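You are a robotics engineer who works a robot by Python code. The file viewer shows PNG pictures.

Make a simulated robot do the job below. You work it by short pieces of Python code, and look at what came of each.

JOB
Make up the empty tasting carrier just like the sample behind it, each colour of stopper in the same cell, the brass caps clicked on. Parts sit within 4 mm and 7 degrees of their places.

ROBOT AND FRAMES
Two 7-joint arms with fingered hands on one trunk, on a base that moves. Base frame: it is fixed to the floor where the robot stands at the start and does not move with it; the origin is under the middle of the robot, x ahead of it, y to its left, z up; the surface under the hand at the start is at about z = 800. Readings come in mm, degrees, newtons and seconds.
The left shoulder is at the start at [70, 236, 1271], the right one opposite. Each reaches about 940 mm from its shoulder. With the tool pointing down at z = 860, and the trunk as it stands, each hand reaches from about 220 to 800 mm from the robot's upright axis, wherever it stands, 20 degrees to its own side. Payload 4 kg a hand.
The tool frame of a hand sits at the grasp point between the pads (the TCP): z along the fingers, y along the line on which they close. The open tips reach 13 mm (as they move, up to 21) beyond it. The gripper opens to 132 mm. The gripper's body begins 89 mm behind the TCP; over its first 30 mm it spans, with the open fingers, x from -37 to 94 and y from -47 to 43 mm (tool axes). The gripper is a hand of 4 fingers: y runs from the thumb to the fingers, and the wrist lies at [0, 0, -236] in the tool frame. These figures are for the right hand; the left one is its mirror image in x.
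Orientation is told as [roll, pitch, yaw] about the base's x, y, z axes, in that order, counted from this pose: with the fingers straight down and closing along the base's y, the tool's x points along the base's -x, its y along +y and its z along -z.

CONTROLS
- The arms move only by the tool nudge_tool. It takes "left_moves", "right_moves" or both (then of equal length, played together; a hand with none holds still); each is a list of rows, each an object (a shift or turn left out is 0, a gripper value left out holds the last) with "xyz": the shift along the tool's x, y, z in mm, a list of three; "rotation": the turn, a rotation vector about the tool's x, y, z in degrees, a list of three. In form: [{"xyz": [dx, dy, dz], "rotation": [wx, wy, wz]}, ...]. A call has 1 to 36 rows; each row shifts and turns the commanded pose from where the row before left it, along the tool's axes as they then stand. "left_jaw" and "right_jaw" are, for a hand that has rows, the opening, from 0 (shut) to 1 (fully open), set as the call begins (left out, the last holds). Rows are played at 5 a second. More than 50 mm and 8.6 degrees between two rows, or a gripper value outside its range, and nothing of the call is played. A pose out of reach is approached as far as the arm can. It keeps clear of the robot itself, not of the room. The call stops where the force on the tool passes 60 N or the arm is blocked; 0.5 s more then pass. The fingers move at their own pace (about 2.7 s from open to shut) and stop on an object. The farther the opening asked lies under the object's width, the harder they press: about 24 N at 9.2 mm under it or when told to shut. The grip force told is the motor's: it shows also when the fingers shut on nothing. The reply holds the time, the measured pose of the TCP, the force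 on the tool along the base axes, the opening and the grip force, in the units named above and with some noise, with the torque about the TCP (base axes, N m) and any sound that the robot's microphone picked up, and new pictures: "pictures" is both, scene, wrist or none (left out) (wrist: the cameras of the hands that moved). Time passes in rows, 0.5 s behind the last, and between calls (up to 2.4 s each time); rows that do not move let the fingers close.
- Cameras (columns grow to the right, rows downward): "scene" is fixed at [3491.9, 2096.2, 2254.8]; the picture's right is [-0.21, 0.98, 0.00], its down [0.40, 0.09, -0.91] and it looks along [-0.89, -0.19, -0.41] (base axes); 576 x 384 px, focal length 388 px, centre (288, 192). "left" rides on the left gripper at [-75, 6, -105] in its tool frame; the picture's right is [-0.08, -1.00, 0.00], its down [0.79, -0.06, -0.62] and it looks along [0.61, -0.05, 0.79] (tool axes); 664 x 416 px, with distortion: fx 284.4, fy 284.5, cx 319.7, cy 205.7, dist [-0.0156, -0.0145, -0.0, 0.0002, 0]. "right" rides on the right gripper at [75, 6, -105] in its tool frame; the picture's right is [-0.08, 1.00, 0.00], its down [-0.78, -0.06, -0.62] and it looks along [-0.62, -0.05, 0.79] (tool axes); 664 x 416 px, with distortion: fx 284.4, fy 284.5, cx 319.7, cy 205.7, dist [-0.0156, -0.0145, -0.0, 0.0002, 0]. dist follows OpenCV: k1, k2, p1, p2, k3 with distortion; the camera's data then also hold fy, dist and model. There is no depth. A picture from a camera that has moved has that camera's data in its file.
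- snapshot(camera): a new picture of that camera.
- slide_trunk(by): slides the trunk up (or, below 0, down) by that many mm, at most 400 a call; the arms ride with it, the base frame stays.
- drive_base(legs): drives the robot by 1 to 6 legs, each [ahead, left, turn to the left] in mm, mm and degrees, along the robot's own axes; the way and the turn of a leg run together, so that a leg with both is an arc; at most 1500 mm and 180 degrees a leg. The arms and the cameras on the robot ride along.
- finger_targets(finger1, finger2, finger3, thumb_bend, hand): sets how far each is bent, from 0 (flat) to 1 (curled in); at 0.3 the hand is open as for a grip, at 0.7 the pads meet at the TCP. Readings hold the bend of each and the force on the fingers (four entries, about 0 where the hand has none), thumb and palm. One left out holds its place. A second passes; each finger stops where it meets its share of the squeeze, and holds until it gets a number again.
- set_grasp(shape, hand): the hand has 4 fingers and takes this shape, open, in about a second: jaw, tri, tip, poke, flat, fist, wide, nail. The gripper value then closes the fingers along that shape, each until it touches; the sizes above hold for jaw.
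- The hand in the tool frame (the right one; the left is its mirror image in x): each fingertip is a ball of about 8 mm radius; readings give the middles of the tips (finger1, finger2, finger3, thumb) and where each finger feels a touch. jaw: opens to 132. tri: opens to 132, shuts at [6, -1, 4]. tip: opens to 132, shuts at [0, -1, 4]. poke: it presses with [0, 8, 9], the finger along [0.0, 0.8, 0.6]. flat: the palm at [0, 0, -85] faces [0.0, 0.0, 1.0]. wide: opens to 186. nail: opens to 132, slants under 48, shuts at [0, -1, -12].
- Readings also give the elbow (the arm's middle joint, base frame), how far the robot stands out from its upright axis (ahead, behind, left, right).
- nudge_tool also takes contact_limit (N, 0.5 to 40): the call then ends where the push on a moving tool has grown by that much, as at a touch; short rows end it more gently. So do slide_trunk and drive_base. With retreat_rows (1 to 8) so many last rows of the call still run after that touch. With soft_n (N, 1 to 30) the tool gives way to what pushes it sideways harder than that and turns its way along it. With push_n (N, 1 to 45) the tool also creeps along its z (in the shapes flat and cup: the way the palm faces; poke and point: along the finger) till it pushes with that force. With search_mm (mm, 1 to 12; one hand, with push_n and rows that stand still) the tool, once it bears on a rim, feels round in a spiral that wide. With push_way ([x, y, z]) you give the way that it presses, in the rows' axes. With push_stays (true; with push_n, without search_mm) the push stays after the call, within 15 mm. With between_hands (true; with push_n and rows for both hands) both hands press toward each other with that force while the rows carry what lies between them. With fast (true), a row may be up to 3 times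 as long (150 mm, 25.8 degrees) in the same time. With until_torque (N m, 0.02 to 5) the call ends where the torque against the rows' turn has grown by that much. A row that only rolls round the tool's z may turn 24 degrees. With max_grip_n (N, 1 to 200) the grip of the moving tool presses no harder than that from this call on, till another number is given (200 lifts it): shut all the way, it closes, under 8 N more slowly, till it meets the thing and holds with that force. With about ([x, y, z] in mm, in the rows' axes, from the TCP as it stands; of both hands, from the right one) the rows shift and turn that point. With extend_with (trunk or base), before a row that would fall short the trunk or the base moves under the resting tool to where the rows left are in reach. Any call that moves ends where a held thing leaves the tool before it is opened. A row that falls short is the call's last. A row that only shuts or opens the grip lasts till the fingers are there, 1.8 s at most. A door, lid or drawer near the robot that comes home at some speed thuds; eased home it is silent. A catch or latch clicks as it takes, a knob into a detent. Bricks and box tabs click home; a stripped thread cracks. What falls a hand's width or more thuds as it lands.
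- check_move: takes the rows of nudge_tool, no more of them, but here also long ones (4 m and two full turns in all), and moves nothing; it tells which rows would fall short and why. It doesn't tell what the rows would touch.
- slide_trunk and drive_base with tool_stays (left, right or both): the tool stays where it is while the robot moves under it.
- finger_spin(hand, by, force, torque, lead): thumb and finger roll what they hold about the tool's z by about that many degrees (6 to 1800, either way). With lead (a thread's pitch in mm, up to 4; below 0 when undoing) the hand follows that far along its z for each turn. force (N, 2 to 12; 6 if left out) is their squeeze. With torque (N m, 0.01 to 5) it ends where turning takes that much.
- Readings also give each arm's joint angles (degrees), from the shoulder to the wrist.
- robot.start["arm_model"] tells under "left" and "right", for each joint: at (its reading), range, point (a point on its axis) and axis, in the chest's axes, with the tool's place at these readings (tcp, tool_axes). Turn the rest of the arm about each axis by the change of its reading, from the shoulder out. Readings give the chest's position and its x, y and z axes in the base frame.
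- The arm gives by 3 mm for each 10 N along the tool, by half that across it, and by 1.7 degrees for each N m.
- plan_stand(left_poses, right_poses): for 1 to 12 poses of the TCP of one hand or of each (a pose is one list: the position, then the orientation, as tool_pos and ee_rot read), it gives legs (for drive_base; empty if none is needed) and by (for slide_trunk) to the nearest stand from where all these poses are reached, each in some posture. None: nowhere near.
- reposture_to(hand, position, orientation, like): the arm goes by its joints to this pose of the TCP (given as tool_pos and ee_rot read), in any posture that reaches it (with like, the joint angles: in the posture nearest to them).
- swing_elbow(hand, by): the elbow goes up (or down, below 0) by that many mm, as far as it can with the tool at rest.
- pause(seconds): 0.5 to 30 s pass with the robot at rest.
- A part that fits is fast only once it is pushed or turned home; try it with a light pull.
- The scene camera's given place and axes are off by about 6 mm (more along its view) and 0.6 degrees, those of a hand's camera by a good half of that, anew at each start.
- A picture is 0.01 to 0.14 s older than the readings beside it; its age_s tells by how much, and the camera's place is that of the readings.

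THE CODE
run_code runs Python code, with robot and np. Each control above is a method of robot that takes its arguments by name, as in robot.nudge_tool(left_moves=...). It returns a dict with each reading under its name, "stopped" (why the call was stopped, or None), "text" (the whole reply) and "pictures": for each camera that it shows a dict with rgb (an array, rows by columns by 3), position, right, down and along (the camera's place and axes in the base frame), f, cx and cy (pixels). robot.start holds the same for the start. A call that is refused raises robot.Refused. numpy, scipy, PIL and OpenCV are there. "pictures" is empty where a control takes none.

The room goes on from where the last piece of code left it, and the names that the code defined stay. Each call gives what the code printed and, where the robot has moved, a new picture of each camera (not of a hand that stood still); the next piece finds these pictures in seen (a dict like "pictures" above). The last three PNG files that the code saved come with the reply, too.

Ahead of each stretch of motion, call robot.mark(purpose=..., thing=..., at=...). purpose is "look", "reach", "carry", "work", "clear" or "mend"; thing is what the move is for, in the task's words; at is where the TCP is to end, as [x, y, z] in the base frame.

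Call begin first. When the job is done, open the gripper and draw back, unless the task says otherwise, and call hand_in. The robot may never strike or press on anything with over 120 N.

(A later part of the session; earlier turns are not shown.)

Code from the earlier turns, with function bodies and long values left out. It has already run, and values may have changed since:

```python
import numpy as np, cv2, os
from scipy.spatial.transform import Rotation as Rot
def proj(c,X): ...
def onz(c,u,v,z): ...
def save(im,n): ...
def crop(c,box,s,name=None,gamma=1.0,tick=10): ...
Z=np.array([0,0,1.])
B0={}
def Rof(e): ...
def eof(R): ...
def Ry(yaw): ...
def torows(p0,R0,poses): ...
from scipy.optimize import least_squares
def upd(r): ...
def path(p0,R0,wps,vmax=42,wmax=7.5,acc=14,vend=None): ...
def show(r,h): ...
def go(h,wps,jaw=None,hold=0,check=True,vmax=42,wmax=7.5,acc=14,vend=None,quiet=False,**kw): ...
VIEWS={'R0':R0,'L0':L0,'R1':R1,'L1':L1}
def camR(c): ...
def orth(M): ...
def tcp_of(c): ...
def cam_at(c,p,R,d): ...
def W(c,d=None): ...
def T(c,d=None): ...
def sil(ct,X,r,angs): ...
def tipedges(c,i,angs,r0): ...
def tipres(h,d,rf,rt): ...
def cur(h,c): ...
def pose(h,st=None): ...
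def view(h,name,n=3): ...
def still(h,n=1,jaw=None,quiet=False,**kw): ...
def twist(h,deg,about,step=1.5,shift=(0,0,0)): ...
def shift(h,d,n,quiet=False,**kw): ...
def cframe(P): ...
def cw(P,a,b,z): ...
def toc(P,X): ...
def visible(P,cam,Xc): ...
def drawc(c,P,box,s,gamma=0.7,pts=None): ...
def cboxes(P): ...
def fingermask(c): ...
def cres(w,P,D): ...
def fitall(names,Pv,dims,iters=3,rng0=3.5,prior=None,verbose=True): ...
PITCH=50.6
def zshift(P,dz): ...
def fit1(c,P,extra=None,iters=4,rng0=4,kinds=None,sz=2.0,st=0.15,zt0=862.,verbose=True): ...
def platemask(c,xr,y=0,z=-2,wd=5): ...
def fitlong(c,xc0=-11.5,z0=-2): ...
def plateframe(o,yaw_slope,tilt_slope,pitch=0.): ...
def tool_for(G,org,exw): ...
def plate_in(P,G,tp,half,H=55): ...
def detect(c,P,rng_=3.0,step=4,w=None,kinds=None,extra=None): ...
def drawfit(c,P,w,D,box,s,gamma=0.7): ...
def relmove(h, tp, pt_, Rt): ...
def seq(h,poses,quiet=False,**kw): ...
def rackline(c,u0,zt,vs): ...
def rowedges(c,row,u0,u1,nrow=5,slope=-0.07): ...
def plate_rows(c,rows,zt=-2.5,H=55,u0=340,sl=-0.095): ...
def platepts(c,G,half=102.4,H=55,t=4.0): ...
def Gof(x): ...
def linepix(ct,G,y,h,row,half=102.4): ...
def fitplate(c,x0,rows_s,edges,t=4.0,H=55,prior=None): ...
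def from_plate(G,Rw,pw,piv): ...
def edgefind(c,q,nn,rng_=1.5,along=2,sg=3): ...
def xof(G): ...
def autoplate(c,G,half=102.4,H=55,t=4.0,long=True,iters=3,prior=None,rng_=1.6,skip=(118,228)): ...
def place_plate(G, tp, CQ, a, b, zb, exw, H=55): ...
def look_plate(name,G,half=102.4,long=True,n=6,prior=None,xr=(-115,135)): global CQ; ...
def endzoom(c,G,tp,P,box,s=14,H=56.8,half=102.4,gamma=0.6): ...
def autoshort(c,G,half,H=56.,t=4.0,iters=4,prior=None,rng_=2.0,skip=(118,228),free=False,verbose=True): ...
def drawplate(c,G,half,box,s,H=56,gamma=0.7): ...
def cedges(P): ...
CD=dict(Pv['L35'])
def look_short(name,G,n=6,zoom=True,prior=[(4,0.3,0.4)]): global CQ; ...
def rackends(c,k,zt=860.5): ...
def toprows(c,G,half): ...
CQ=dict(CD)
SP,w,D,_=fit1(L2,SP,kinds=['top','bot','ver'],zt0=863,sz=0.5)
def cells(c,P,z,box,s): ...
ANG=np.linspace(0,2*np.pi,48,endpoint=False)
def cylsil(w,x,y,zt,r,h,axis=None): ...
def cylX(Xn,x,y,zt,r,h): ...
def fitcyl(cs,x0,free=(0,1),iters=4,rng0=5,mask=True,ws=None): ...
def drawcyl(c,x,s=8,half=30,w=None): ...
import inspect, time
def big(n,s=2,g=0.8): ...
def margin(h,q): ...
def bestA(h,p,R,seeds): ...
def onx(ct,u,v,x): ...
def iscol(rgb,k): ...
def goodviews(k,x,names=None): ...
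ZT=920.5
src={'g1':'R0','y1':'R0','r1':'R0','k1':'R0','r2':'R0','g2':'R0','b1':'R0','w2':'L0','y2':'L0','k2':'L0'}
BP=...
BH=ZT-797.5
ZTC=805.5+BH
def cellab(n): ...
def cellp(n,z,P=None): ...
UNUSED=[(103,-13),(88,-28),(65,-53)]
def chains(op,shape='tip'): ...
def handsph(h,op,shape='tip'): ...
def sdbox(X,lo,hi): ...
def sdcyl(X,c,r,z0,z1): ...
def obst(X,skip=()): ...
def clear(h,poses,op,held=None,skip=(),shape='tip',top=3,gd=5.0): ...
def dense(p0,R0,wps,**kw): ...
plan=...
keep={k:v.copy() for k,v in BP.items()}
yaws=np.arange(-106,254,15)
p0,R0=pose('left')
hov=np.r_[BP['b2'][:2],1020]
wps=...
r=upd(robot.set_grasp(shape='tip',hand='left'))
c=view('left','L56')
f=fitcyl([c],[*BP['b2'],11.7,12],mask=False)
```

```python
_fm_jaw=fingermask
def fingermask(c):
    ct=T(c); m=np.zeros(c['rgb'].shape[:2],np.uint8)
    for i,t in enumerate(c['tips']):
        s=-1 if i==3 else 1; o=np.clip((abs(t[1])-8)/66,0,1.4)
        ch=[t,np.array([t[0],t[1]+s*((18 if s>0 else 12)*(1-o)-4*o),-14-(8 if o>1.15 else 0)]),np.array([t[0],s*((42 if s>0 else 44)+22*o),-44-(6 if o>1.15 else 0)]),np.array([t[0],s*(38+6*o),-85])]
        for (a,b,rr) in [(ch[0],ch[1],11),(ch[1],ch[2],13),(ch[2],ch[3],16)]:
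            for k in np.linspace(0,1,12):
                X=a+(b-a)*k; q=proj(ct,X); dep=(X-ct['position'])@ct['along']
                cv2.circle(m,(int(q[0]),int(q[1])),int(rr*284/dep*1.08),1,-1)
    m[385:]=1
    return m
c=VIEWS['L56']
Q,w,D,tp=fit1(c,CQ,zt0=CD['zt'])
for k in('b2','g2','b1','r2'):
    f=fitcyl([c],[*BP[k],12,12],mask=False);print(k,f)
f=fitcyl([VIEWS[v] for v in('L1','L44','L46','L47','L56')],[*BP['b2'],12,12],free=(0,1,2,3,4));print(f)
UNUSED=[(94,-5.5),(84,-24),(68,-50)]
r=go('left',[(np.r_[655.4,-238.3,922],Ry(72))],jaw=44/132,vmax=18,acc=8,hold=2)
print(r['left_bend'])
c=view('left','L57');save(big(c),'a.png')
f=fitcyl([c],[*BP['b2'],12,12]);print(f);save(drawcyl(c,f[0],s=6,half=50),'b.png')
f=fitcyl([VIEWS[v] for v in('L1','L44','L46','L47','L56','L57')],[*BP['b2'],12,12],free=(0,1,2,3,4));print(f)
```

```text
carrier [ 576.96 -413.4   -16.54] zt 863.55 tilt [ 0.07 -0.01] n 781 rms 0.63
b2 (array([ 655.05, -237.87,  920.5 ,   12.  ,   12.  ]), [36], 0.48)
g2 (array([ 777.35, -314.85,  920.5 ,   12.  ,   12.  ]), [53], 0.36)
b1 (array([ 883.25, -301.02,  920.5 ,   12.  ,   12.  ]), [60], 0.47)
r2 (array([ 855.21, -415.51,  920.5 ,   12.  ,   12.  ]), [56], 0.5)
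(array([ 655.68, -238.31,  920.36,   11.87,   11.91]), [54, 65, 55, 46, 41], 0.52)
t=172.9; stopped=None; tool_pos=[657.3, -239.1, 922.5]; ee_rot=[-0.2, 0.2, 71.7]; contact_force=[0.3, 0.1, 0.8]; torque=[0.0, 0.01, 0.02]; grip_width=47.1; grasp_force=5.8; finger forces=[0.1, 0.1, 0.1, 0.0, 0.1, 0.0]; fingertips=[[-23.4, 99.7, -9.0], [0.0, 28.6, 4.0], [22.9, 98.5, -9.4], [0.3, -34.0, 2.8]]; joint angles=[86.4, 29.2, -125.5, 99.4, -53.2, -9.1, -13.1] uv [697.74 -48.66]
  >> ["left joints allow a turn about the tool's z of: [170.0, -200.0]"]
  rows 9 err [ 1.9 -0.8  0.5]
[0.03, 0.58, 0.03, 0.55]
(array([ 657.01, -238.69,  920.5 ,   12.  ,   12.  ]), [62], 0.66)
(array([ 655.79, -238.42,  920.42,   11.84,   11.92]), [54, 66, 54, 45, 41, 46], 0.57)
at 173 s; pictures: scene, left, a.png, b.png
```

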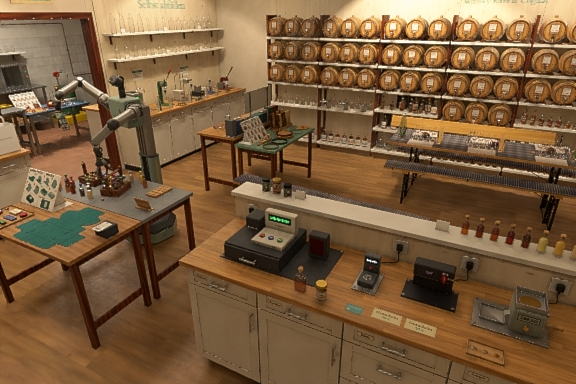

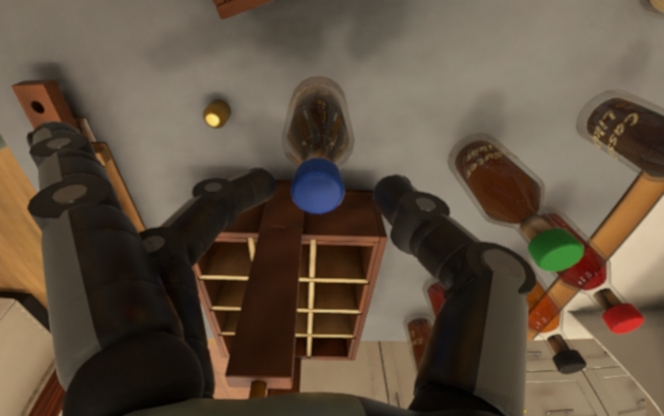

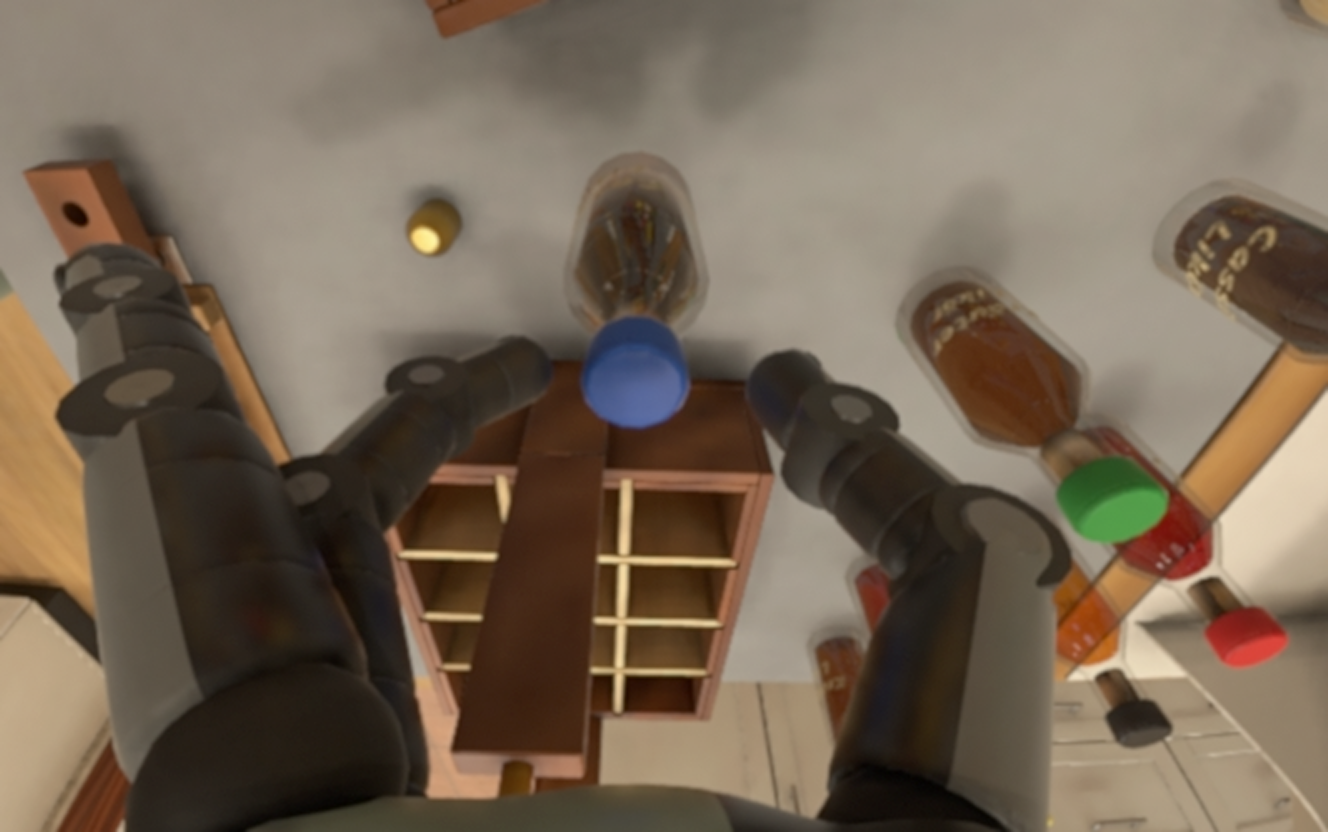

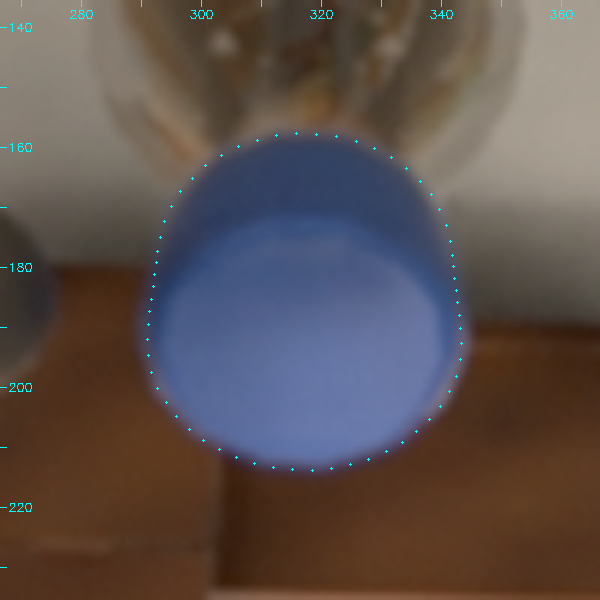

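```python
UNUSED=[(101,-10),(89,-28),(70,-52)]
p,R=pose('left');print(p,eof(R))
tgt=np.r_[657.0,-238.7,919.6]
r=seq('left',[(tgt,Ry(71.8))]*4,left_jaw=0.0,max_grip_n=10)
print(r.get('left_touch'),r.get('left_mean force'))
c=view('left','L58')
def drawbot(c,X,axis=None,s=5,box=(270,50,380,230),w=None,rb=20.5):
    # X: top centre of the stopper; axis: up direction
    w=w or W(c);im=crop(c,box,s,None,0.6);ax=np.array([0,0,1.]) if axis is None else axis/np.linalg.norm(axis)
    e1=np.cross(ax,[0,1,0]);e1/=np.linalg.norm(e1);e2=np.cross(ax,e1)
    for d,rr,col in((0,12,(0,255,255)),(12,12,(0,255,255)),(45,rb,(255,0,255)),(BH-2,rb,(0,255,0))):
        for a in np.linspace(0,2*np.pi,48,endpoint=False):
            q=proj(w,X-ax*d+rr*(np.cos(a)*e1+np.sin(a)*e2));cv2.circle(im,tuple(((q-box[:2]+.5)*s).astype(int).tolist()),1,col,-1)
    return im
f=fitcyl([c],[657,-238.7,ZT,12.2,12]);print(f,tcp_of(c)[0])
save(np.hstack([drawbot(VIEWS['L57'],np.r_[657,-238.7,ZT]),drawbot(c,f[0][:3])]),'a.png')
```

```text
[ 658.19 -238.33  922.18] [-0.2   0.12 71.74]
t=174.2; stopped=None; tool_pos=[655.2, -238.9, 920.1]; ee_rot=[-0.2, 0.1, 72.1]; contact_force=[-0.5, 0.3, 0.0]; torque=[-0.02, 0.02, -0.01]; grip_width=19.1; grasp_force=2.9; finger forces=[0.0, 0.5, 0.0, 0.0, 0.4, 0.1]; fingertips=[[-22.8, 98.7, -9.1], [-0.3, 16.9, 4.5], [23.1, 103.9, -12.4], [0.6, -19.7, 3.4]]; joint angles=[86.0, 28.9, -125.4, 99.1, -53.2, -9.2, -12.7] uv [695.67 -49.05]
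  >> ["left joints allow a turn about the tool's z of: [170.0, -200.0]"]
[None, [0.6, 10.0, 4.4], None, [-1.1, -11.6, 2.5]] [-0.42, -0.02, -0.09]
(array([ 655.02, -238.82,  920.5 ,   12.2 ,   12.  ]), [32], 0.96) [ 654.5  -238.77  919.47]
at 174 s; pictures: scene, left, a.png
```

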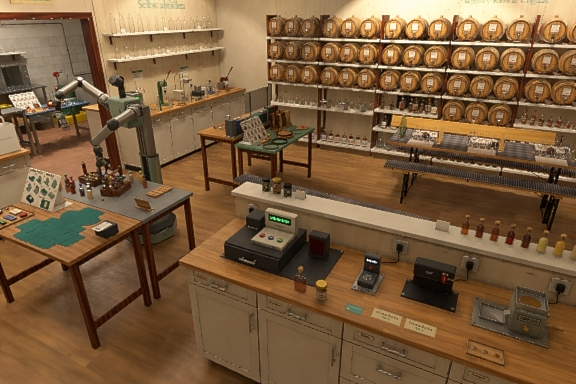

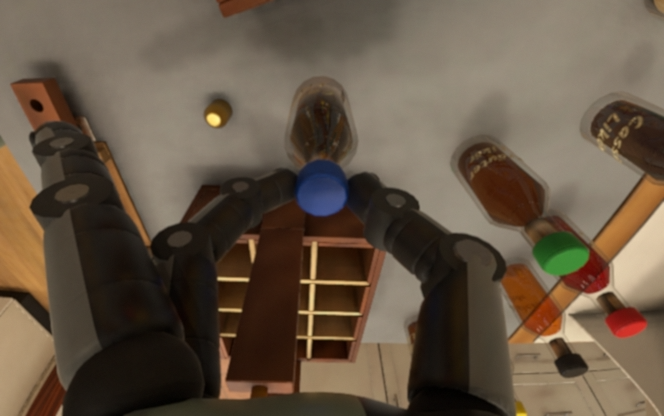

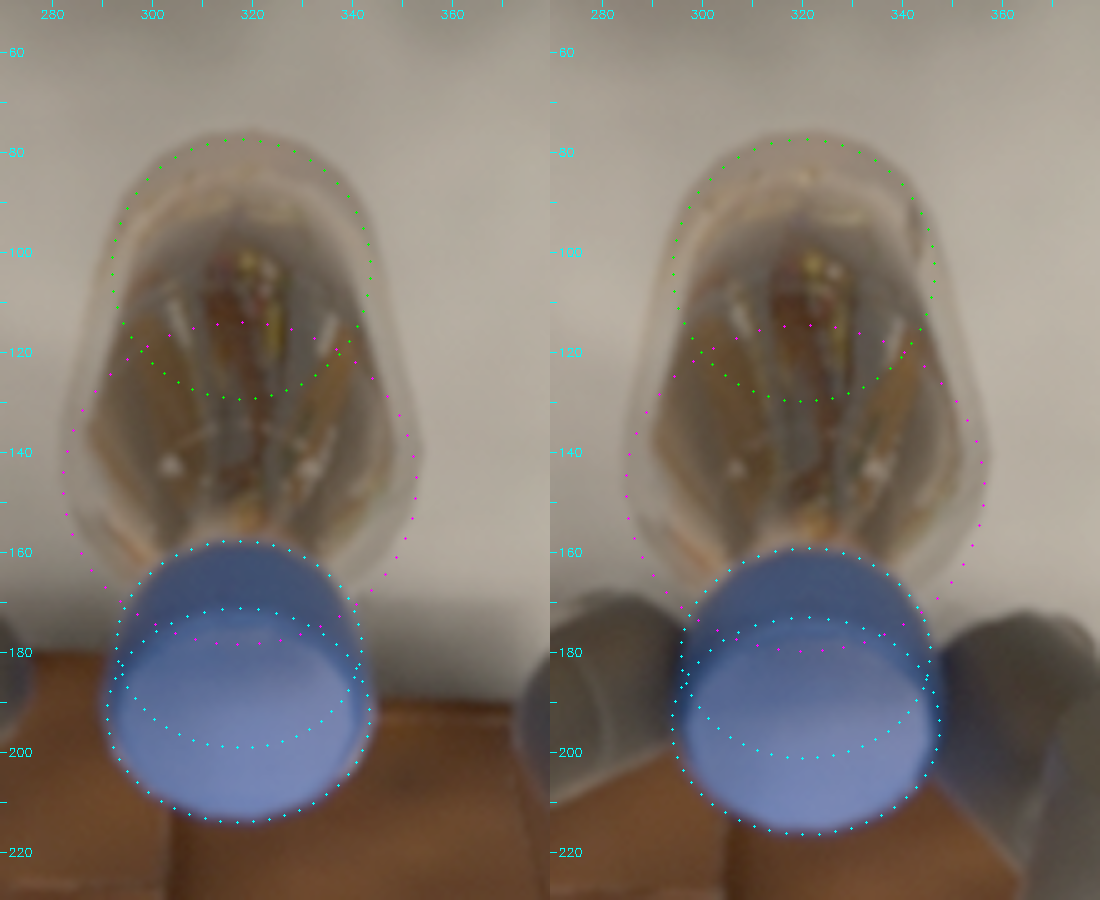

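```python
BM=dict(rs=12.2,hs=12.,rb=21.,d1=47.,d2=BH-1)
def botpts(X,ax,Xn,part,M):
    ax=ax/np.linalg.norm(ax);e1=np.cross([0,1,0],ax);e1/=np.linalg.norm(e1);e2=np.cross(ax,e1)
    r,d0,d1=(M['rs'],0,M['hs']) if part==0 else (M['rb'],M['d1'],M['d2'])
    return X+r*(Xn[:,:1]*e1+Xn[:,1:2]*e2)-ax*(d0+(d1-d0)*Xn[:,2:3])
_ring=np.c_[np.cos(ANG),np.sin(ANG)]; _Xn=np.r_[np.c_[_ring,np.zeros(48)],np.c_[_ring,np.ones(48)]]
def botsil(w,X,ax,part,M):
    q=proj(w,botpts(X,ax,_Xn,part,M)); idx=cv2.convexHull(q.astype(np.float32),returnPoints=False).ravel();cen=q.mean(0);out=[]
    for i0,i1 in zip(idx,np.roll(idx,-1)):
        if part==1 and _Xn[i0,2]==0 and _Xn[i1,2]==0: continue
        d=q[i1]-q[i0];L=np.linalg.norm(d)
        if L<1e-3: continue
        nn=np.array([d[1],-d[0]])/L
        if nn@(q[i0]-cen)<0: nn=-nn
        n=max(1,int(L/2))
        for k in range(n):
            f=(k+.5)/n; out.append((_Xn[i0]*(1-f)+_Xn[i1]*f,nn))
    return out
def fitbot(c,w,X0,ax0,free=(0,1,3,4),rng0=4,M0=None,thr=(6,2.0),iters=4,tilt_sd=5):
    # x: top centre, tilt (mm of the bottom along x and y), then shape
    M0=M0 or BM; keys=['rs','hs','rb','d1','d2']; x=np.r_[X0,0,0,[M0[k] for k in keys]]; free=list(free)
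    if 'fm0' not in c: c['fm0']=fingermask(c)
    def un(x): return x[:3],ax0*BH-np.r_[x[3],x[4],0],dict(zip(keys,x[5:]))
    for it in range(iters):
        X,ax,M=un(x);Ms=[]
        for part in(0,1):
            L=[]
            for Xn,nn in botsil(w,X,ax,part,M):
                q=proj(w,botpts(X,ax,Xn[None],part,M))[0]
                if not(4<q[0]<659 and 4<q[1]<411) or c['fm0'][int(q[1]),int(q[0])]: continue
                k,st=edgefind(c,q,nn,rng0 if it<2 and part==0 else 2.5 if it<2 else 1.8,1 if part==0 else 2)
                if k is not None and st>thr[part]: L.append((Xn,q+k*nn,nn))
            Ms.append(L)
        def res(v):
            xx=x.copy();xx[free]=v;X,ax,M=un(xx)
            return np.concatenate([((proj(w,botpts(X,ax,np.array([m[0] for m in L]),part,M))-np.array([m[1] for m in L]))*np.array([m[2] for m in L])).sum(1)/0.4 for part,L in enumerate(Ms) if L]+[xx[3:5]/tilt_sd])
        f=least_squares(res,x[free],loss='soft_l1');x[free]=f.x
    X,ax,M=un(x);ax=ax/np.linalg.norm(ax)
    return dict(top=X,ax=ax,bot=X-ax*BH,M=M,n=[len(L) for L in Ms],med=round(float(np.median(abs(f.fun))*0.4),2),pts=[m[1] for L in Ms for m in L],w=w)
def drawb(c,F,s=4,box=None):
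    q=proj(F['w'],(F['top']+F['bot'])/2).astype(int)
    box=box or (max(q[0]-60,0),max(q[1]-80,0),max(q[0]-60,0)+120,max(q[1]-80,0)+190)
    im=crop(c,box,s,None,0.6)
    for part in(0,1):
        for Xn,nn in botsil(F['w'],F['top'],F['ax'],part,F['M']):
            e=proj(F['w'],botpts(F['top'],F['ax'],Xn[None],part,F['M']))[0];cv2.circle(im,tuple(((e-box[:2]+.5)*s).astype(int).tolist()),1,(0,255,255),-1)
    for e in F['pts']: cv2.circle(im,tuple(((e-box[:2]+.5)*s).astype(int).tolist()),1,(255,0,255),-1)
    return im
ims=[]
for n,k in(('L57','b2'),('L58','b2'),('L57','g2'),('L56','b2'),('L56','g2'),('L44','b2')):
    c=VIEWS[n];f=fitcyl([c],[*BP[k],12.2,12])
    F=fitbot(c,W(c),f[0][:3],Z,free=(0,1,5,6,7,9));print(n,k,F['top'].round(1),{a:round(b,1) for a,b in F['M'].items()},F['n'],F['med'])
    if len(ims)<3: ims.append(drawb(c,F,3))
save(np.hstack(ims),'a.png')
```

```text
L57 b2 [ 657.2 -238.   920.5] {'rs': np.float64(12.3), 'hs': np.float64(9.5), 'rb': np.float64(21.9), 'd1': np.float64(47.0), 'd2': np.float64(117.6)} [53, 60] 0.16
L58 b2 [ 655.2 -238.4  920.5] {'rs': np.float64(11.9), 'hs': np.float64(11.3), 'rb': np.float64(22.0), 'd1': np.float64(47.0), 'd2': np.float64(117.9)} [32, 59] 0.16
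L57 g2 [ 780.6 -315.8  920.5] {'rs': np.float64(12.1), 'hs': np.float64(12.3), 'rb': np.float64(22.3), 'd1': np.float64(47.0), 'd2': np.float64(120.7)} [66, 87] 0.17
L56 b2 [ 654.8 -239.6  920.5] {'rs': np.float64(10.1), 'hs': np.float64(23.3), 'rb': np.float64(22.2), 'd1': np.float64(47.0), 'd2': np.float64(121.4)} [54, 40] 0.11
L56 g2 [ 777.2 -314.6  920.5] {'rs': np.float64(11.8), 'hs': np.float64(11.4), 'rb': np.float64(22.1), 'd1': np.float64(47.0), 'd2': np.float64(118.1)} [55, 57] 0.1
L44 b2 [ 655.9 -238.7  920.5] {'rs': np.float64(12.1), 'hs': np.float64(11.0), 'rb': np.float64(21.6), 'd1': np.float64(47.0), 'd2': np.float64(117.8)} [65, 88] 0.23
at 174 s; pictures: a.png
```

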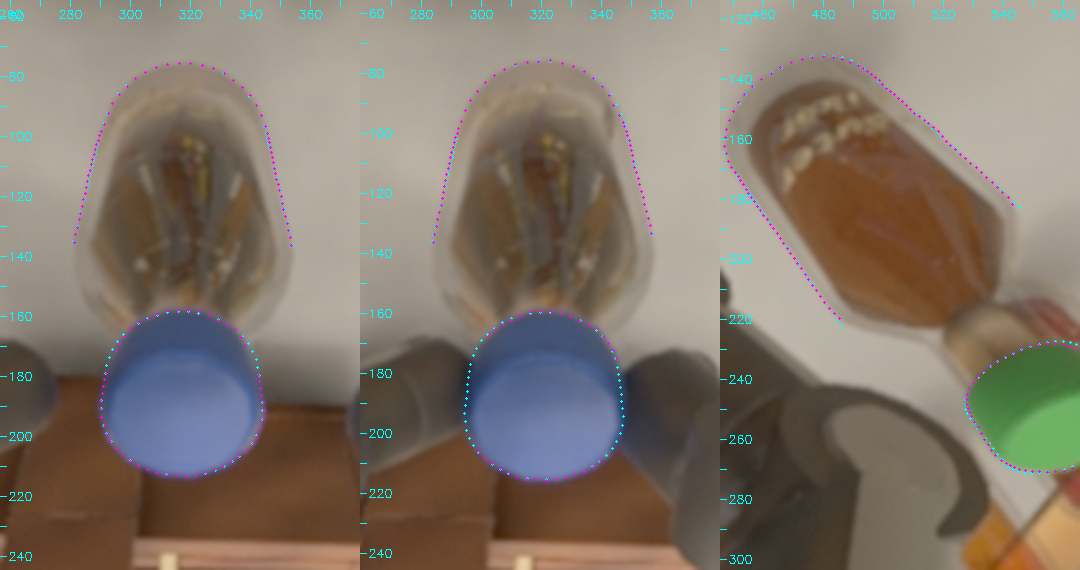

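```python
BM.update(rs=12.1,hs=11.3,rb=22.,d1=48.,d2=118.3)
src_=inspect.getsource(obst).replace('sdcyl(X,b,11.7','sdcyl(X,b,12.1').replace('sdcyl(X,b,21,b[2]-BH,b[2]-30)','sdcyl(X,b,22,b[2]-BH,b[2]-34)');exec(src_)
src_=inspect.getsource(clear).replace('20.7','22.').replace('gd+35','40');exec(src_)
HOLD={}
def grasped(h,c,k):
    # place of the bottle in the tool frame, from the picture in which it still stands
    p,R=tcp_of(c);F=fitbot(c,W(c),np.r_[p[:2],ZT],Z,tilt_sd=2)
    HOLD[h]=dict(k=k,top=R.T@(F['top']-p),bot=R.T@(F['bot']-p));print('held',k,'top',HOLD[h]['top'].round(1),'bot',HOLD[h]['bot'].round(1),F['n'],F['med']);return F
F=grasped('left',VIEWS['L58'],'b2')
p0,R0=pose('left');print(toc(CQ,p0))
Rh=Ry(73.6)
wps=[(p0+[0,0,25],R0),(cw(CQ,33,184,990),R0),(cw(CQ,56,150,1022),Rh),(cw(CQ,58,102,1026),Rh),(cw(CQ,36,72,1022),Rh),(cw(CQ,6,72.5,1010),Rh),(cw(CQ,0,75,998),Rh)]
print(clear('left',dense(p0,R0,wps),22,held='b2',skip=('table',),top=6))
```

```text
held b2 top [-0.5 -0.7 -1. ] bot [ -0.7  -0.3 122. ] [31, 58] 0.23
[ 24.05 188.31 919.47]
[((6.7, 21), 'load', 'Cpost+1'), ((12.5, 21), 'load', 'Cbox'), ((27.7, 21), 'hand', 'Cpost+1'), ((50.1, 1), 'load', 'Sbox'), ((57.8, 0), 'hand', 'Spost+1'), ((60.4, 0), 'hand', 'Sbar')]
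at 174 s; pictures: none, as the robot has not moved
```

```python
robot.mark(purpose='carry',thing='bottle with blue stopper',at=list(cellp('M1',927.5)))
wps[-1]=(cw(CQ,0,74,1000),Rh)
r=go('left',wps,vmax=26,acc=9,hold=2)
print(r.get('left_touch'),r.get('left_mean force'))
c=view('left','L59');save(big(c),'a.png')
def botmask(c,h):
    ct=T(c);H=HOLD[h];m=np.zeros(c['rgb'].shape[:2],np.uint8)
    ax=H['top']-H['bot']
    q=np.r_[proj(ct,botpts(H['top'],ax,_Xn,1,dict(BM,rb=24.5,d1=30,d2=BH))),proj(ct,botpts(H['top'],ax,_Xn,0,dict(BM,rs=14)))]
    cv2.fillConvexPoly(m,cv2.convexHull(q.astype(np.int32)),1);return m
Q,w,D,tp=fit1(c,CQ,zt0=CD['zt'],extra=botmask(c,'left'))
H=HOLD['left'];top=tp[0]+tp[1]@H['top'];bot=tp[0]+tp[1]@H['bot']
print('top',toc(Q,top),'bot',toc(Q,bot))
F=fitbot(c,w,top,(top-bot)/BH,tilt_sd=2);print('fit',toc(Q,F['top']),toc(Q,F['bot']),F['n'],F['med'])
save(drawb(c,F,5),'b.png');save(drawfit(c,Q,w,D,(200,20,440,300),3),'c.png')
```

```text
t=177.1; stopped=None; tool_pos=[600.3, -341.7, 999.3]; ee_rot=[0.2, -0.3, 73.6]; contact_force=[0.3, -0.5, -2.9]; torque=[-0.03, 0.04, 0.01]; grip_width=17.5; grasp_force=10.2; finger forces=[0.1, 8.2, 0.1, 0.0, 8.1, 0.0]; fingertips=[[-23.6, 78.3, 4.9], [0.2, 14.7, 4.5], [23.3, 77.5, 3.7], [0.1, -19.3, 3.0]]; joint angles=[91.2, 15.5, -116.0, 100.5, -64.7, -3.4, 4.5] uv [ 671.23 -163.  ]
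  >> ["left joints allow a turn about the tool's z of: [190.0, -170.0]"]
  rows 14 err [ 1.18 -0.08 -0.7 ]
[None, [0.0, 8.6, 4.6], None, [-1.0, -12.1, 2.8]] [0.28, 0.52, -2.44]
carrier [ 577.86 -414.52  -16.42] zt 863.43 tilt [0.04 0.03] n 521 rms 0.43
top [  1.62  75.02 999.58] bot [  0.67  75.98 876.59]
fit [  2.32  74.77 999.58] [  0.52  73.56 876.6 ] [26, 32] 0.54
at 177 s; pictures: scene, left, a.png, b.png, c.png
```

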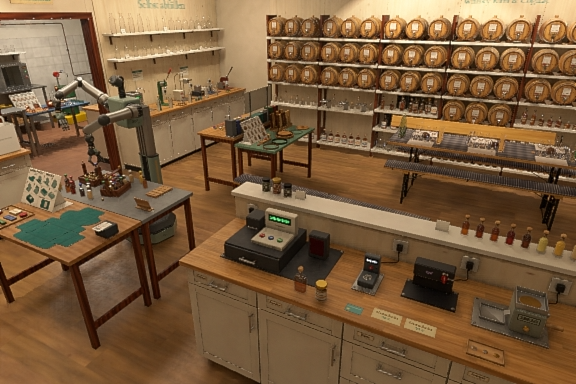

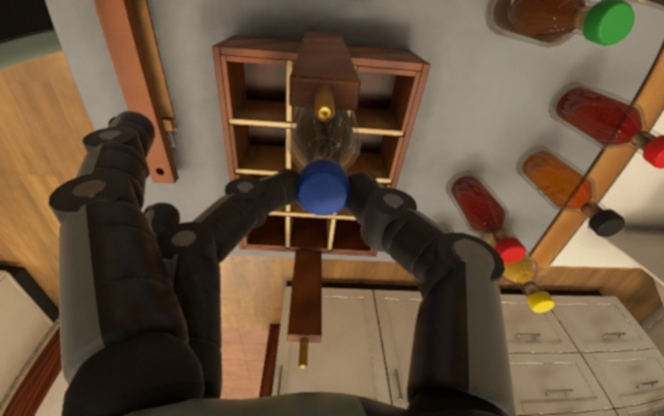

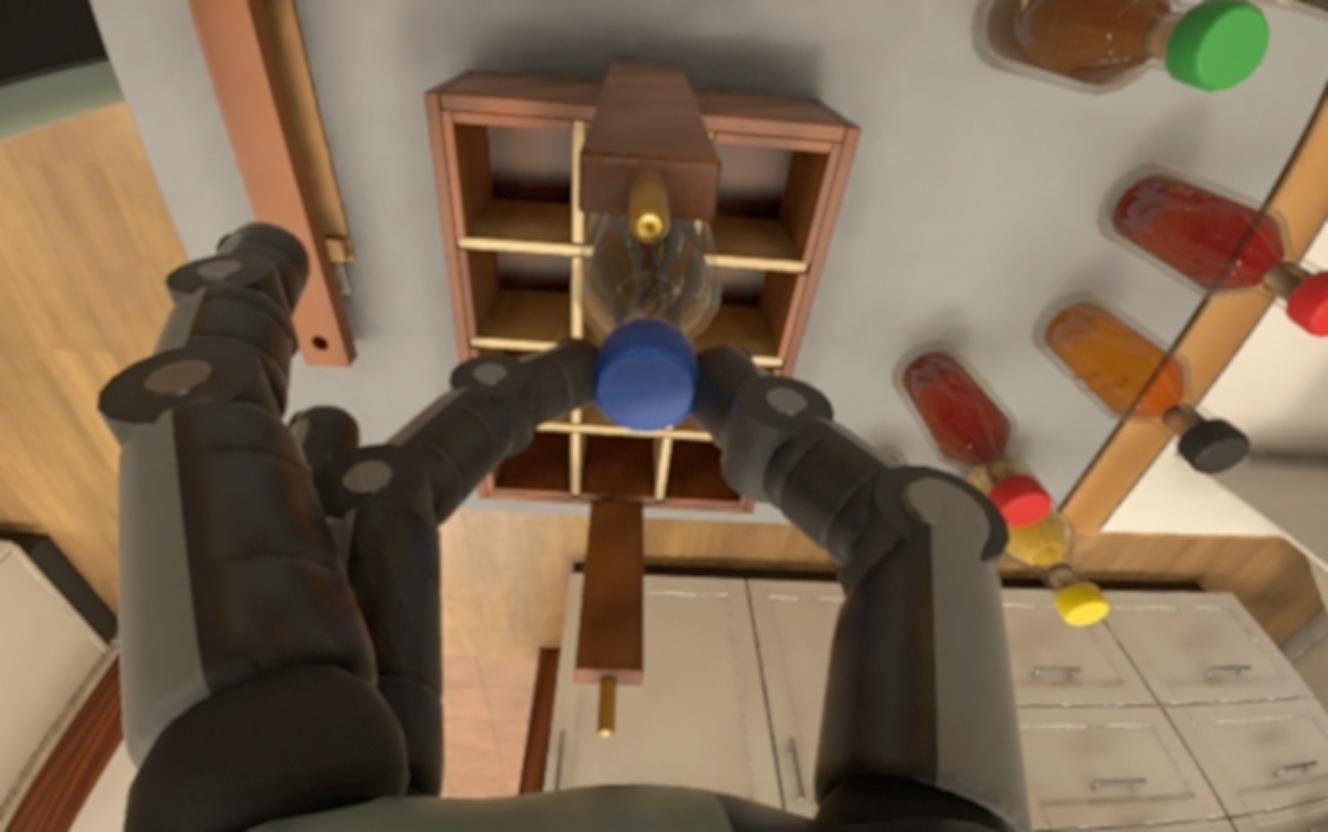

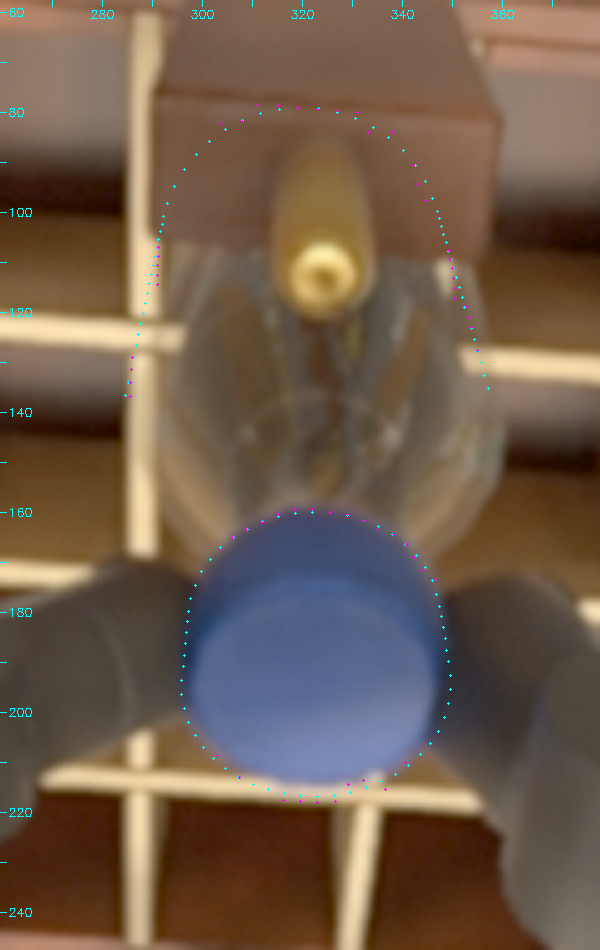

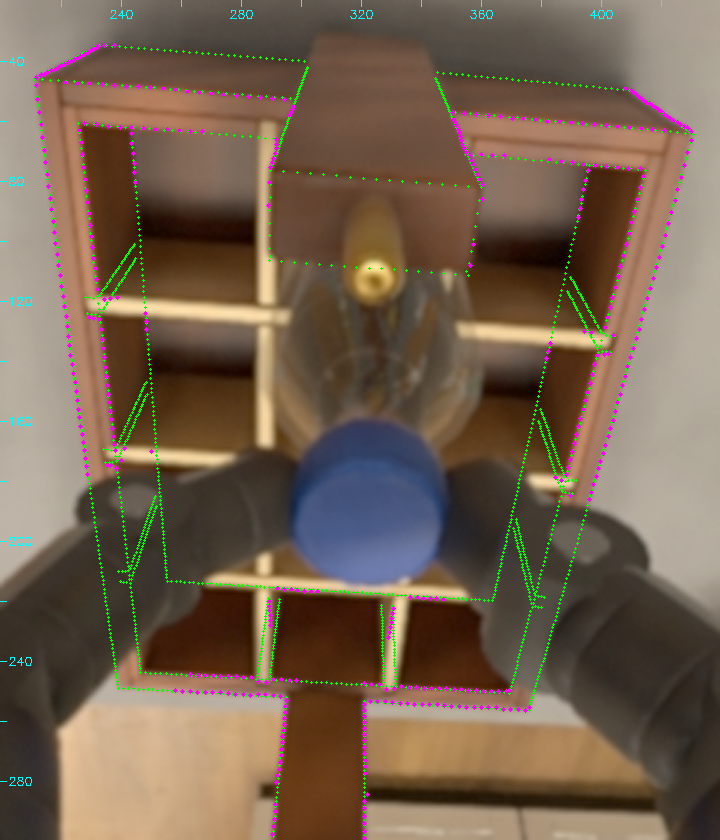

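```python
PROF=[(33.,12.),(39.,18.3),(44.,21.2),(48.,22.),(118.3,22.)]
_a72=np.linspace(0,2*np.pi,72,endpoint=False)
def revpts(X,ax,P):
    ax=ax/np.linalg.norm(ax);e1=np.cross([0,1,0],ax);e1/=np.linalg.norm(e1);e2=np.cross(ax,e1)
    return X+P[:,:1]*e1+P[:,1:2]*e2-ax*P[:,2:3]
def revsil(w,X,ax,prof,step=2):
    P=np.array([(r*np.cos(a),r*np.sin(a),d) for d,r in prof for a in _a72]);q=proj(w,revpts(X,ax,P))
    idx=cv2.convexHull(q.astype(np.float32),returnPoints=False).ravel();cen=q.mean(0);o=[];N=[]
    for i0,i1 in zip(idx,np.roll(idx,-1)):
        d=q[i1]-q[i0];L=np.linalg.norm(d)
        if L<1e-3: continue
        nn=np.array([d[1],-d[0]])/L
        if nn@(q[i0]-cen)<0: nn=-nn
        n=max(1,int(round(L/step)))
        for k in range(n): f=(k+.5)/n;o.append(P[i0]*(1-f)+P[i1]*f);N.append(nn)
    return np.array(o),np.array(N)
def grads(c):
    if 'gx' not in c:
        im=np.log(c['rgb'].astype(np.float32)+15)
        c['gx']=cv2.GaussianBlur(cv2.Sobel(im,cv2.CV_32F,1,0,ksize=1)/2,(0,0),0.6);c['gy']=cv2.GaussianBlur(cv2.Sobel(im,cv2.CV_32F,0,1,ksize=1)/2,(0,0),0.6)
    return c['gx'],c['gy']
def escore(c,q,N,cap=0.03):
    gx,gy=grads(c);qq=q.astype(np.float32)
    a=cv2.remap(gx,qq[...,0],qq[...,1],cv2.INTER_LINEAR);b=cv2.remap(gy,qq[...,0],qq[...,1],cv2.INTER_LINEAR)
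    gn=np.linalg.norm(a*N[:,0,None]+b*N[:,1,None],axis=-1);gt=np.linalg.norm(-a*N[:,1,None]+b*N[:,0,None],axis=-1)
    return np.tanh(np.maximum(gn-1.5*gt,0)/cap)
def postmask(c,w,Q):
    m=np.zeros(c['rgb'].shape[:2],np.uint8)
    for s in(1,-1):
        for (aa,b0,b1,z0,z1) in((16.5,103,117.5,863,970),(4.5,106,115,969,994)):
            X=np.array([cw(Q,a,s*b,z) for a in(-aa,aa) for b in(b0,b1) for z in(z0,z1)])
            cv2.fillConvexPoly(m,cv2.convexHull(proj(w,X).astype(np.int32)),1)
    return m
def hang(c,h,mask=None,guess=(0,0),rngx=5,rngy=10,name='b.png',top0=None):
    # stopper and foot of the held bottle in the tool frame
    ct=T(c);H=HOLD[h];top=H['top'].copy() if top0 is None else top0.copy()
    if 'fm0' not in c: c['fm0']=fingermask(c)
    ax0=np.array([0,0,-1.])
    P,N=revsil(ct,top,ax0,[(0,11.3),(1.2,12.2),(11.3,12.1)]);q=proj(ct,revpts(top,ax0,P));ok=abs(N[:,0])<0.85;P,N=P[ok],N[ok]
    G=[np.array([dx,dy,0]) for dx in np.arange(-2.5,2.6,.2) for dy in np.arange(-2.5,2.6,.2)]
    sc=escore(c,np.array([proj(ct,revpts(top+g,ax0,P)) for g in G]),N,0.15).mean(1);top=top+G[int(sc.argmax())];s0=sc.max()
    b0=top+[guess[0],guess[1],BH];P,N=revsil(ct,top,top-b0,PROF);q=proj(ct,revpts(top,top-b0,P))
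    m=c['fm0'].copy() if mask is None else (c['fm0']|mask)
    cv2.fillConvexPoly(m,cv2.convexHull(proj(ct,revpts(top,ax0,np.array([(14*np.cos(a),14*np.sin(a),d) for a in _a72 for d in(0,13)]))).astype(np.int32)),1)
    ok=m[q[:,1].astype(int),q[:,0].astype(int)]==0;P,N=P[ok],N[ok]
    xs=np.arange(-rngx,rngx+.1,.4);ys=np.arange(-rngy,rngy+.1,.4);G=[np.array([dx,dy,0]) for dx in xs for dy in ys]
    sc=escore(c,np.array([proj(ct,revpts(top,top-b0-g,P)) for g in G]),N).mean(1);b=b0+G[int(sc.argmax())];ax=(top-b)/np.linalg.norm(top-b);b=top-ax*BH
    box=(255,45,385,230);s=4;im=crop(c,box,s,None,0.55)
    P2,_=revsil(ct,top,ax,[(0,11.3),(1.2,12.2),(11.3,12.1)])
    for e in proj(ct,revpts(top,ax,np.r_[P[::2],P2[::3]])): cv2.circle(im,tuple(((e-box[:2]+.5)*s).astype(int).tolist()),1,(0,255,255),-1)
    S=sc.reshape(len(xs),len(ys));hm=cv2.resize((255*(S-S.min())/(np.ptp(S)+1e-9)).astype(np.uint8),None,fx=3,fy=3,interpolation=0);im[-hm.shape[0]:,-hm.shape[1]:]=hm[...,None]
    print('hang: top',top.round(1),'bot',b.round(1),'scores',round(float(s0),2),round(float(sc.max()),2),'n',len(P))
    return top,b,im
c=VIEWS['L59'];Q,w,D,tp=fit1(c,CQ,zt0=CD['zt'],extra=botmask(c,'left'))
t1,b1_,i1=hang(VIEWS['L58'],'left');t2,b2_,i2=hang(c,'left',postmask(c,w,Q))
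save(np.hstack([i1,i2]),'a.png')
```

```text
carrier [ 577.86 -414.52  -16.42] zt 863.43 tilt [0.04 0.03] n 521 rms 0.43
hang: top [ 0.  -0.8 -1. ] bot [ -1.4  -0.4 122. ] scores 0.93 0.87 n 100
hang: top [-0.2 -1.2 -1. ] bot [ -2.8  -1.6 121.9] scores 0.75 0.78 n 56
at 177 s; pictures: a.png
```

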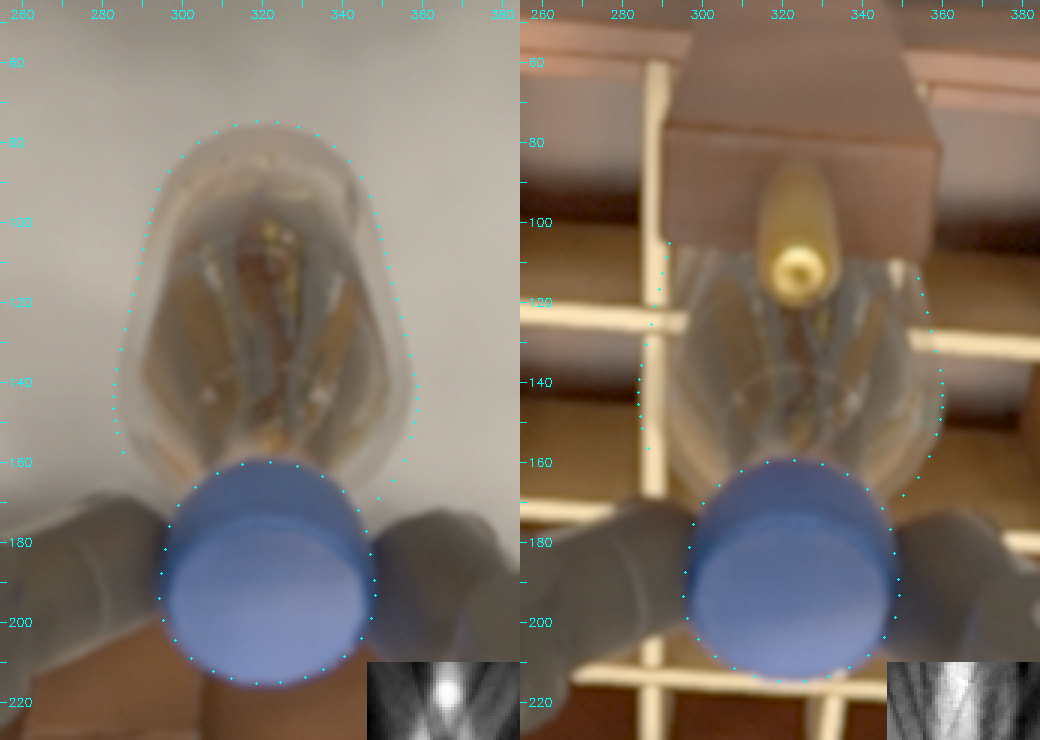

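```python
def insert(h,cn,Q,tp,top,bot,gain=1.0,lim=3.5,off=(0,0),slow=None):
    p,R=tp; T_=p+R@top;B_=p+R@bot;ax=(T_-B_)/np.linalg.norm(T_-B_)
    rv=np.cross(ax,Z)*gain;Rt=Rot.from_rotvec(rv).as_matrix()@R
    a,b=cellab(cn);cc=cw(Q,a+off[0],b+off[1],0);zf=Q['zf']
    print('top',toc(Q,T_).round(1),'bot',toc(Q,B_).round(1),'cell',np.round([a,b],1),'turn',np.degrees(rv).round(1))
    axt=Rt@(top-bot)/BH
    def at(zb):
        Bt=np.r_[cc[:2],zb];return relmove(h,tp,Bt-Rt@bot,Rt)
    z=B_[2];zs=[]
    z-=min(4,max(0,(z-Q['zt']-4)/2));zs.append(z)
    while z>Q['zt']+9: z=max(z-8,Q['zt']+9);zs.append(z)
    while z>Q['zt']-6: z-=4;zs.append(z)
    while z>zf+5.01: z=max(z-5,zf+5);zs.append(z)
    while z>zf-2.5: z-=2;zs.append(z)
    r=seq(h,[at(z) for z in zs],contact_limit=lim)
    print('rows',len(zs),'foot above floor',round(r[h+'_tool_pos'][2]-at(zf)[0][2],1),r.get(h+'_touch'))
    return r
top=np.array([-0.2,-1.2,-1.]);bot=np.array([-0.5,-3.2,122.])
r=insert('left','M1',Q,tp,top,bot)
c=view('left','L60');save(big(c),'a.png')
```

```text
top [  2.1  74.7 999.5] bot [  3.6  75.7 876.5] cell [ 0.  75.9] turn [-0.2  0.8  0. ]
t=182.1; stopped=stopped in row 20 (left hand): the force on the tool changed by as much as was asked; the commanded pose now lies on the row's line, as far along as the tool got; tool_pos=[598.5, -343.1, 927.4]; ee_rot=[0.7, 0.3, 73.6]; contact_force=[0.1, -0.5, 0.4]; torque=[-0.01, -0.03, -0.01]; grip_width=17.6; grasp_force=10.2; finger forces=[0.1, 8.7, 0.0, 0.1, 8.6, 0.0]; fingertips=[[-23.6, 78.3, 4.9], [0.2, 14.7, 4.5], [23.3, 77.5, 3.7], [0.1, -19.3, 3.0]]; joint angles=[83.4, 13.3, -120.1, 92.1, -58.2, -6.8, -1.2] uv [ 669.89 -164.84]
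  >> ["left joints allow a turn about the tool's z of: [180.0, -180.0]", "stopped in row 20 (left hand): the force on the tool changed by as much as was asked; the commanded pose now lies on the row's line, as far along as the tool got"]
rows 20 foot above floor 70.5 [None, [-0.2, 8.8, 5.3], None, [-0.2, -11.8, 3.0]]
at 182 s; pictures: scene, left, a.png
```

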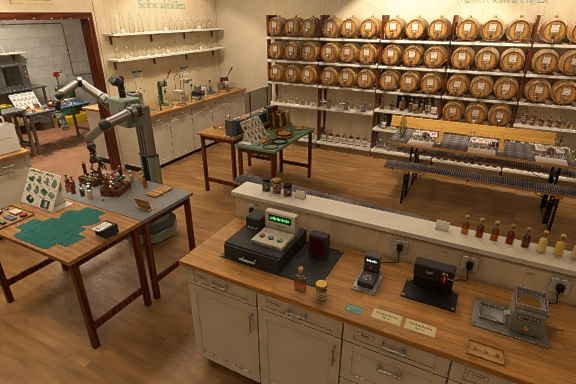

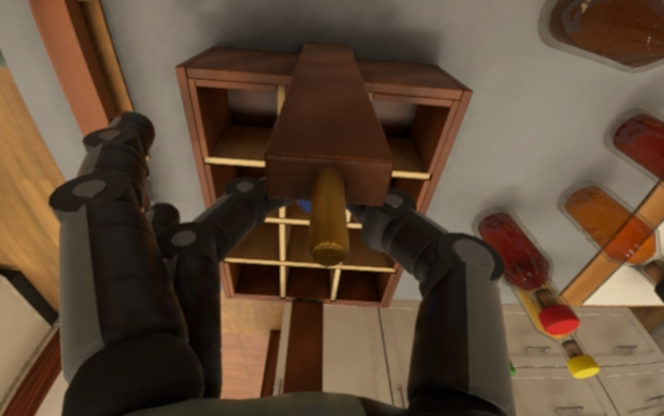

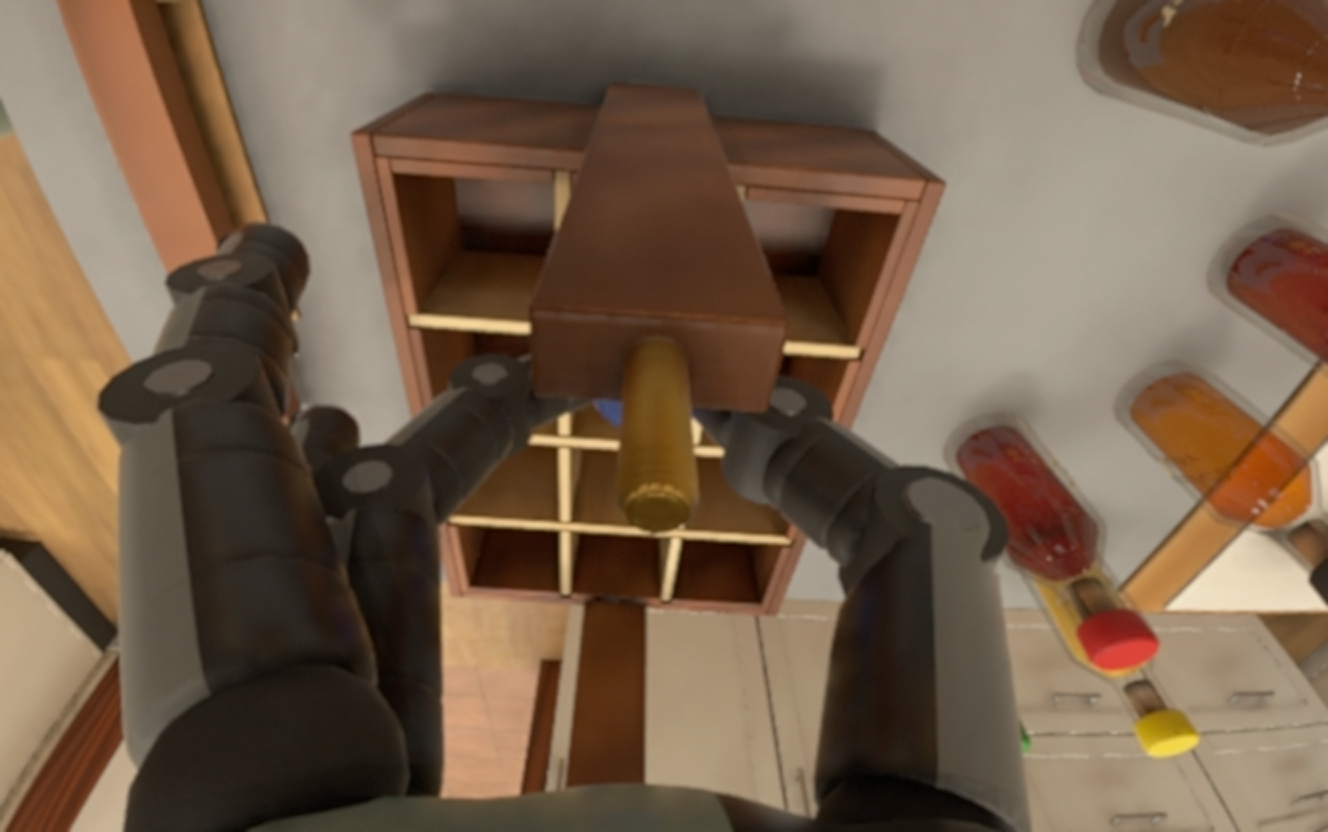

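```python
src_=inspect.getsource(insert).replace("    r=seq(h,","    zend=at(zf)[0][2]\n    r=seq(h,").replace("-at(zf)[0][2],1)","-zend,1)");exec(src_)
def chains(op,shape='tip'):
    ch=[]
    for x in(-23,0,23):
        if shape=='tip' and x!=0:
            ch.append((np.array([(x,101,-10),(x,89,-28),(x,70,-52),(x,36,-85)],float),(8.2,9.5,11.5)))
            pts=[(x,78,4.5),(x,74,-16),(x,65,-44),(x,36,-85)]
        else:
            ty=op/2+7;o=np.clip((ty-8)/66,0,1.3);pts=[(x,ty,4.8),(x,ty+18*(1-o)-3*o,-10-6*o),(x,41+24*o,-43),(x,36,-85)]
        ch.append((np.array(pts,float),(8.2,9.5,11.5)))
    ty=op/2+10.5;o=np.clip((ty-8)/66,0,1.3)
    ch.append((np.array([(0,-ty,3.1),(0,-ty-11*(1-o)+4*o,-16),(0,-42-22*o,-43),(0,-38,-85)],float),(9.7,11,12.5)))
    return ch
BP['b2']=cellp('M1',ZTC);BP['g2'][:2]=(777.3,-314.9);BP['b1'][:2]=(883,-301.3)
ROLL=2.3
def Rb(yaw): return Rof([ROLL,0,yaw])
def release_to(h,wps,op,k,skip=(),dry=False,wait=2,vmax=38,acc=12,**kw):
    p0,R0=pose(h);print(clear(h,dense(p0,R0,wps),op,skip=skip,top=4))
    ps=[(p0,R0)]*wait+path(p0,R0,wps,vmax,7.5,acc);rows=torows(p0,R0,ps)
    c=robot.check_move(**{h+'_moves':rows})
    if 'every row is in reach' not in c['text']: print(c['text']);raise RuntimeError('not in reach')
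    if dry: print('rows',len(rows));return
    r=upd(robot.nudge_tool(**{h+'_moves':rows,h+'_jaw':op/132},**kw));show(r,h);print('  rows',len(rows),'err',np.array(r[h+'_tool_pos'])-ps[-1][0]);return r
p0,R0=pose('left');g=BP['g2']
wps=[(p0+[0,0,30],R0),(cw(CQ,12,74,1000),R0),(cw(CQ,70,88,1020),Rb(82)),(np.r_[g[:2]+[-22,-8],990],Rb(92)),(np.r_[g[:2],950],Rb(94)),(np.r_[g[:2],921.5],Rb(94))]
release_to('left',wps,42,'g2',dry=True)
```

```text
[((7.9, 25), 'hand', 'g2'), ((9.0, 0), 'hand', 'b2'), ((16.4, 13), 'hand', 'Cpost+1'), ((46.6, 25), 'hand', 'b1')]
rows 13
at 182 s; pictures: scene
```

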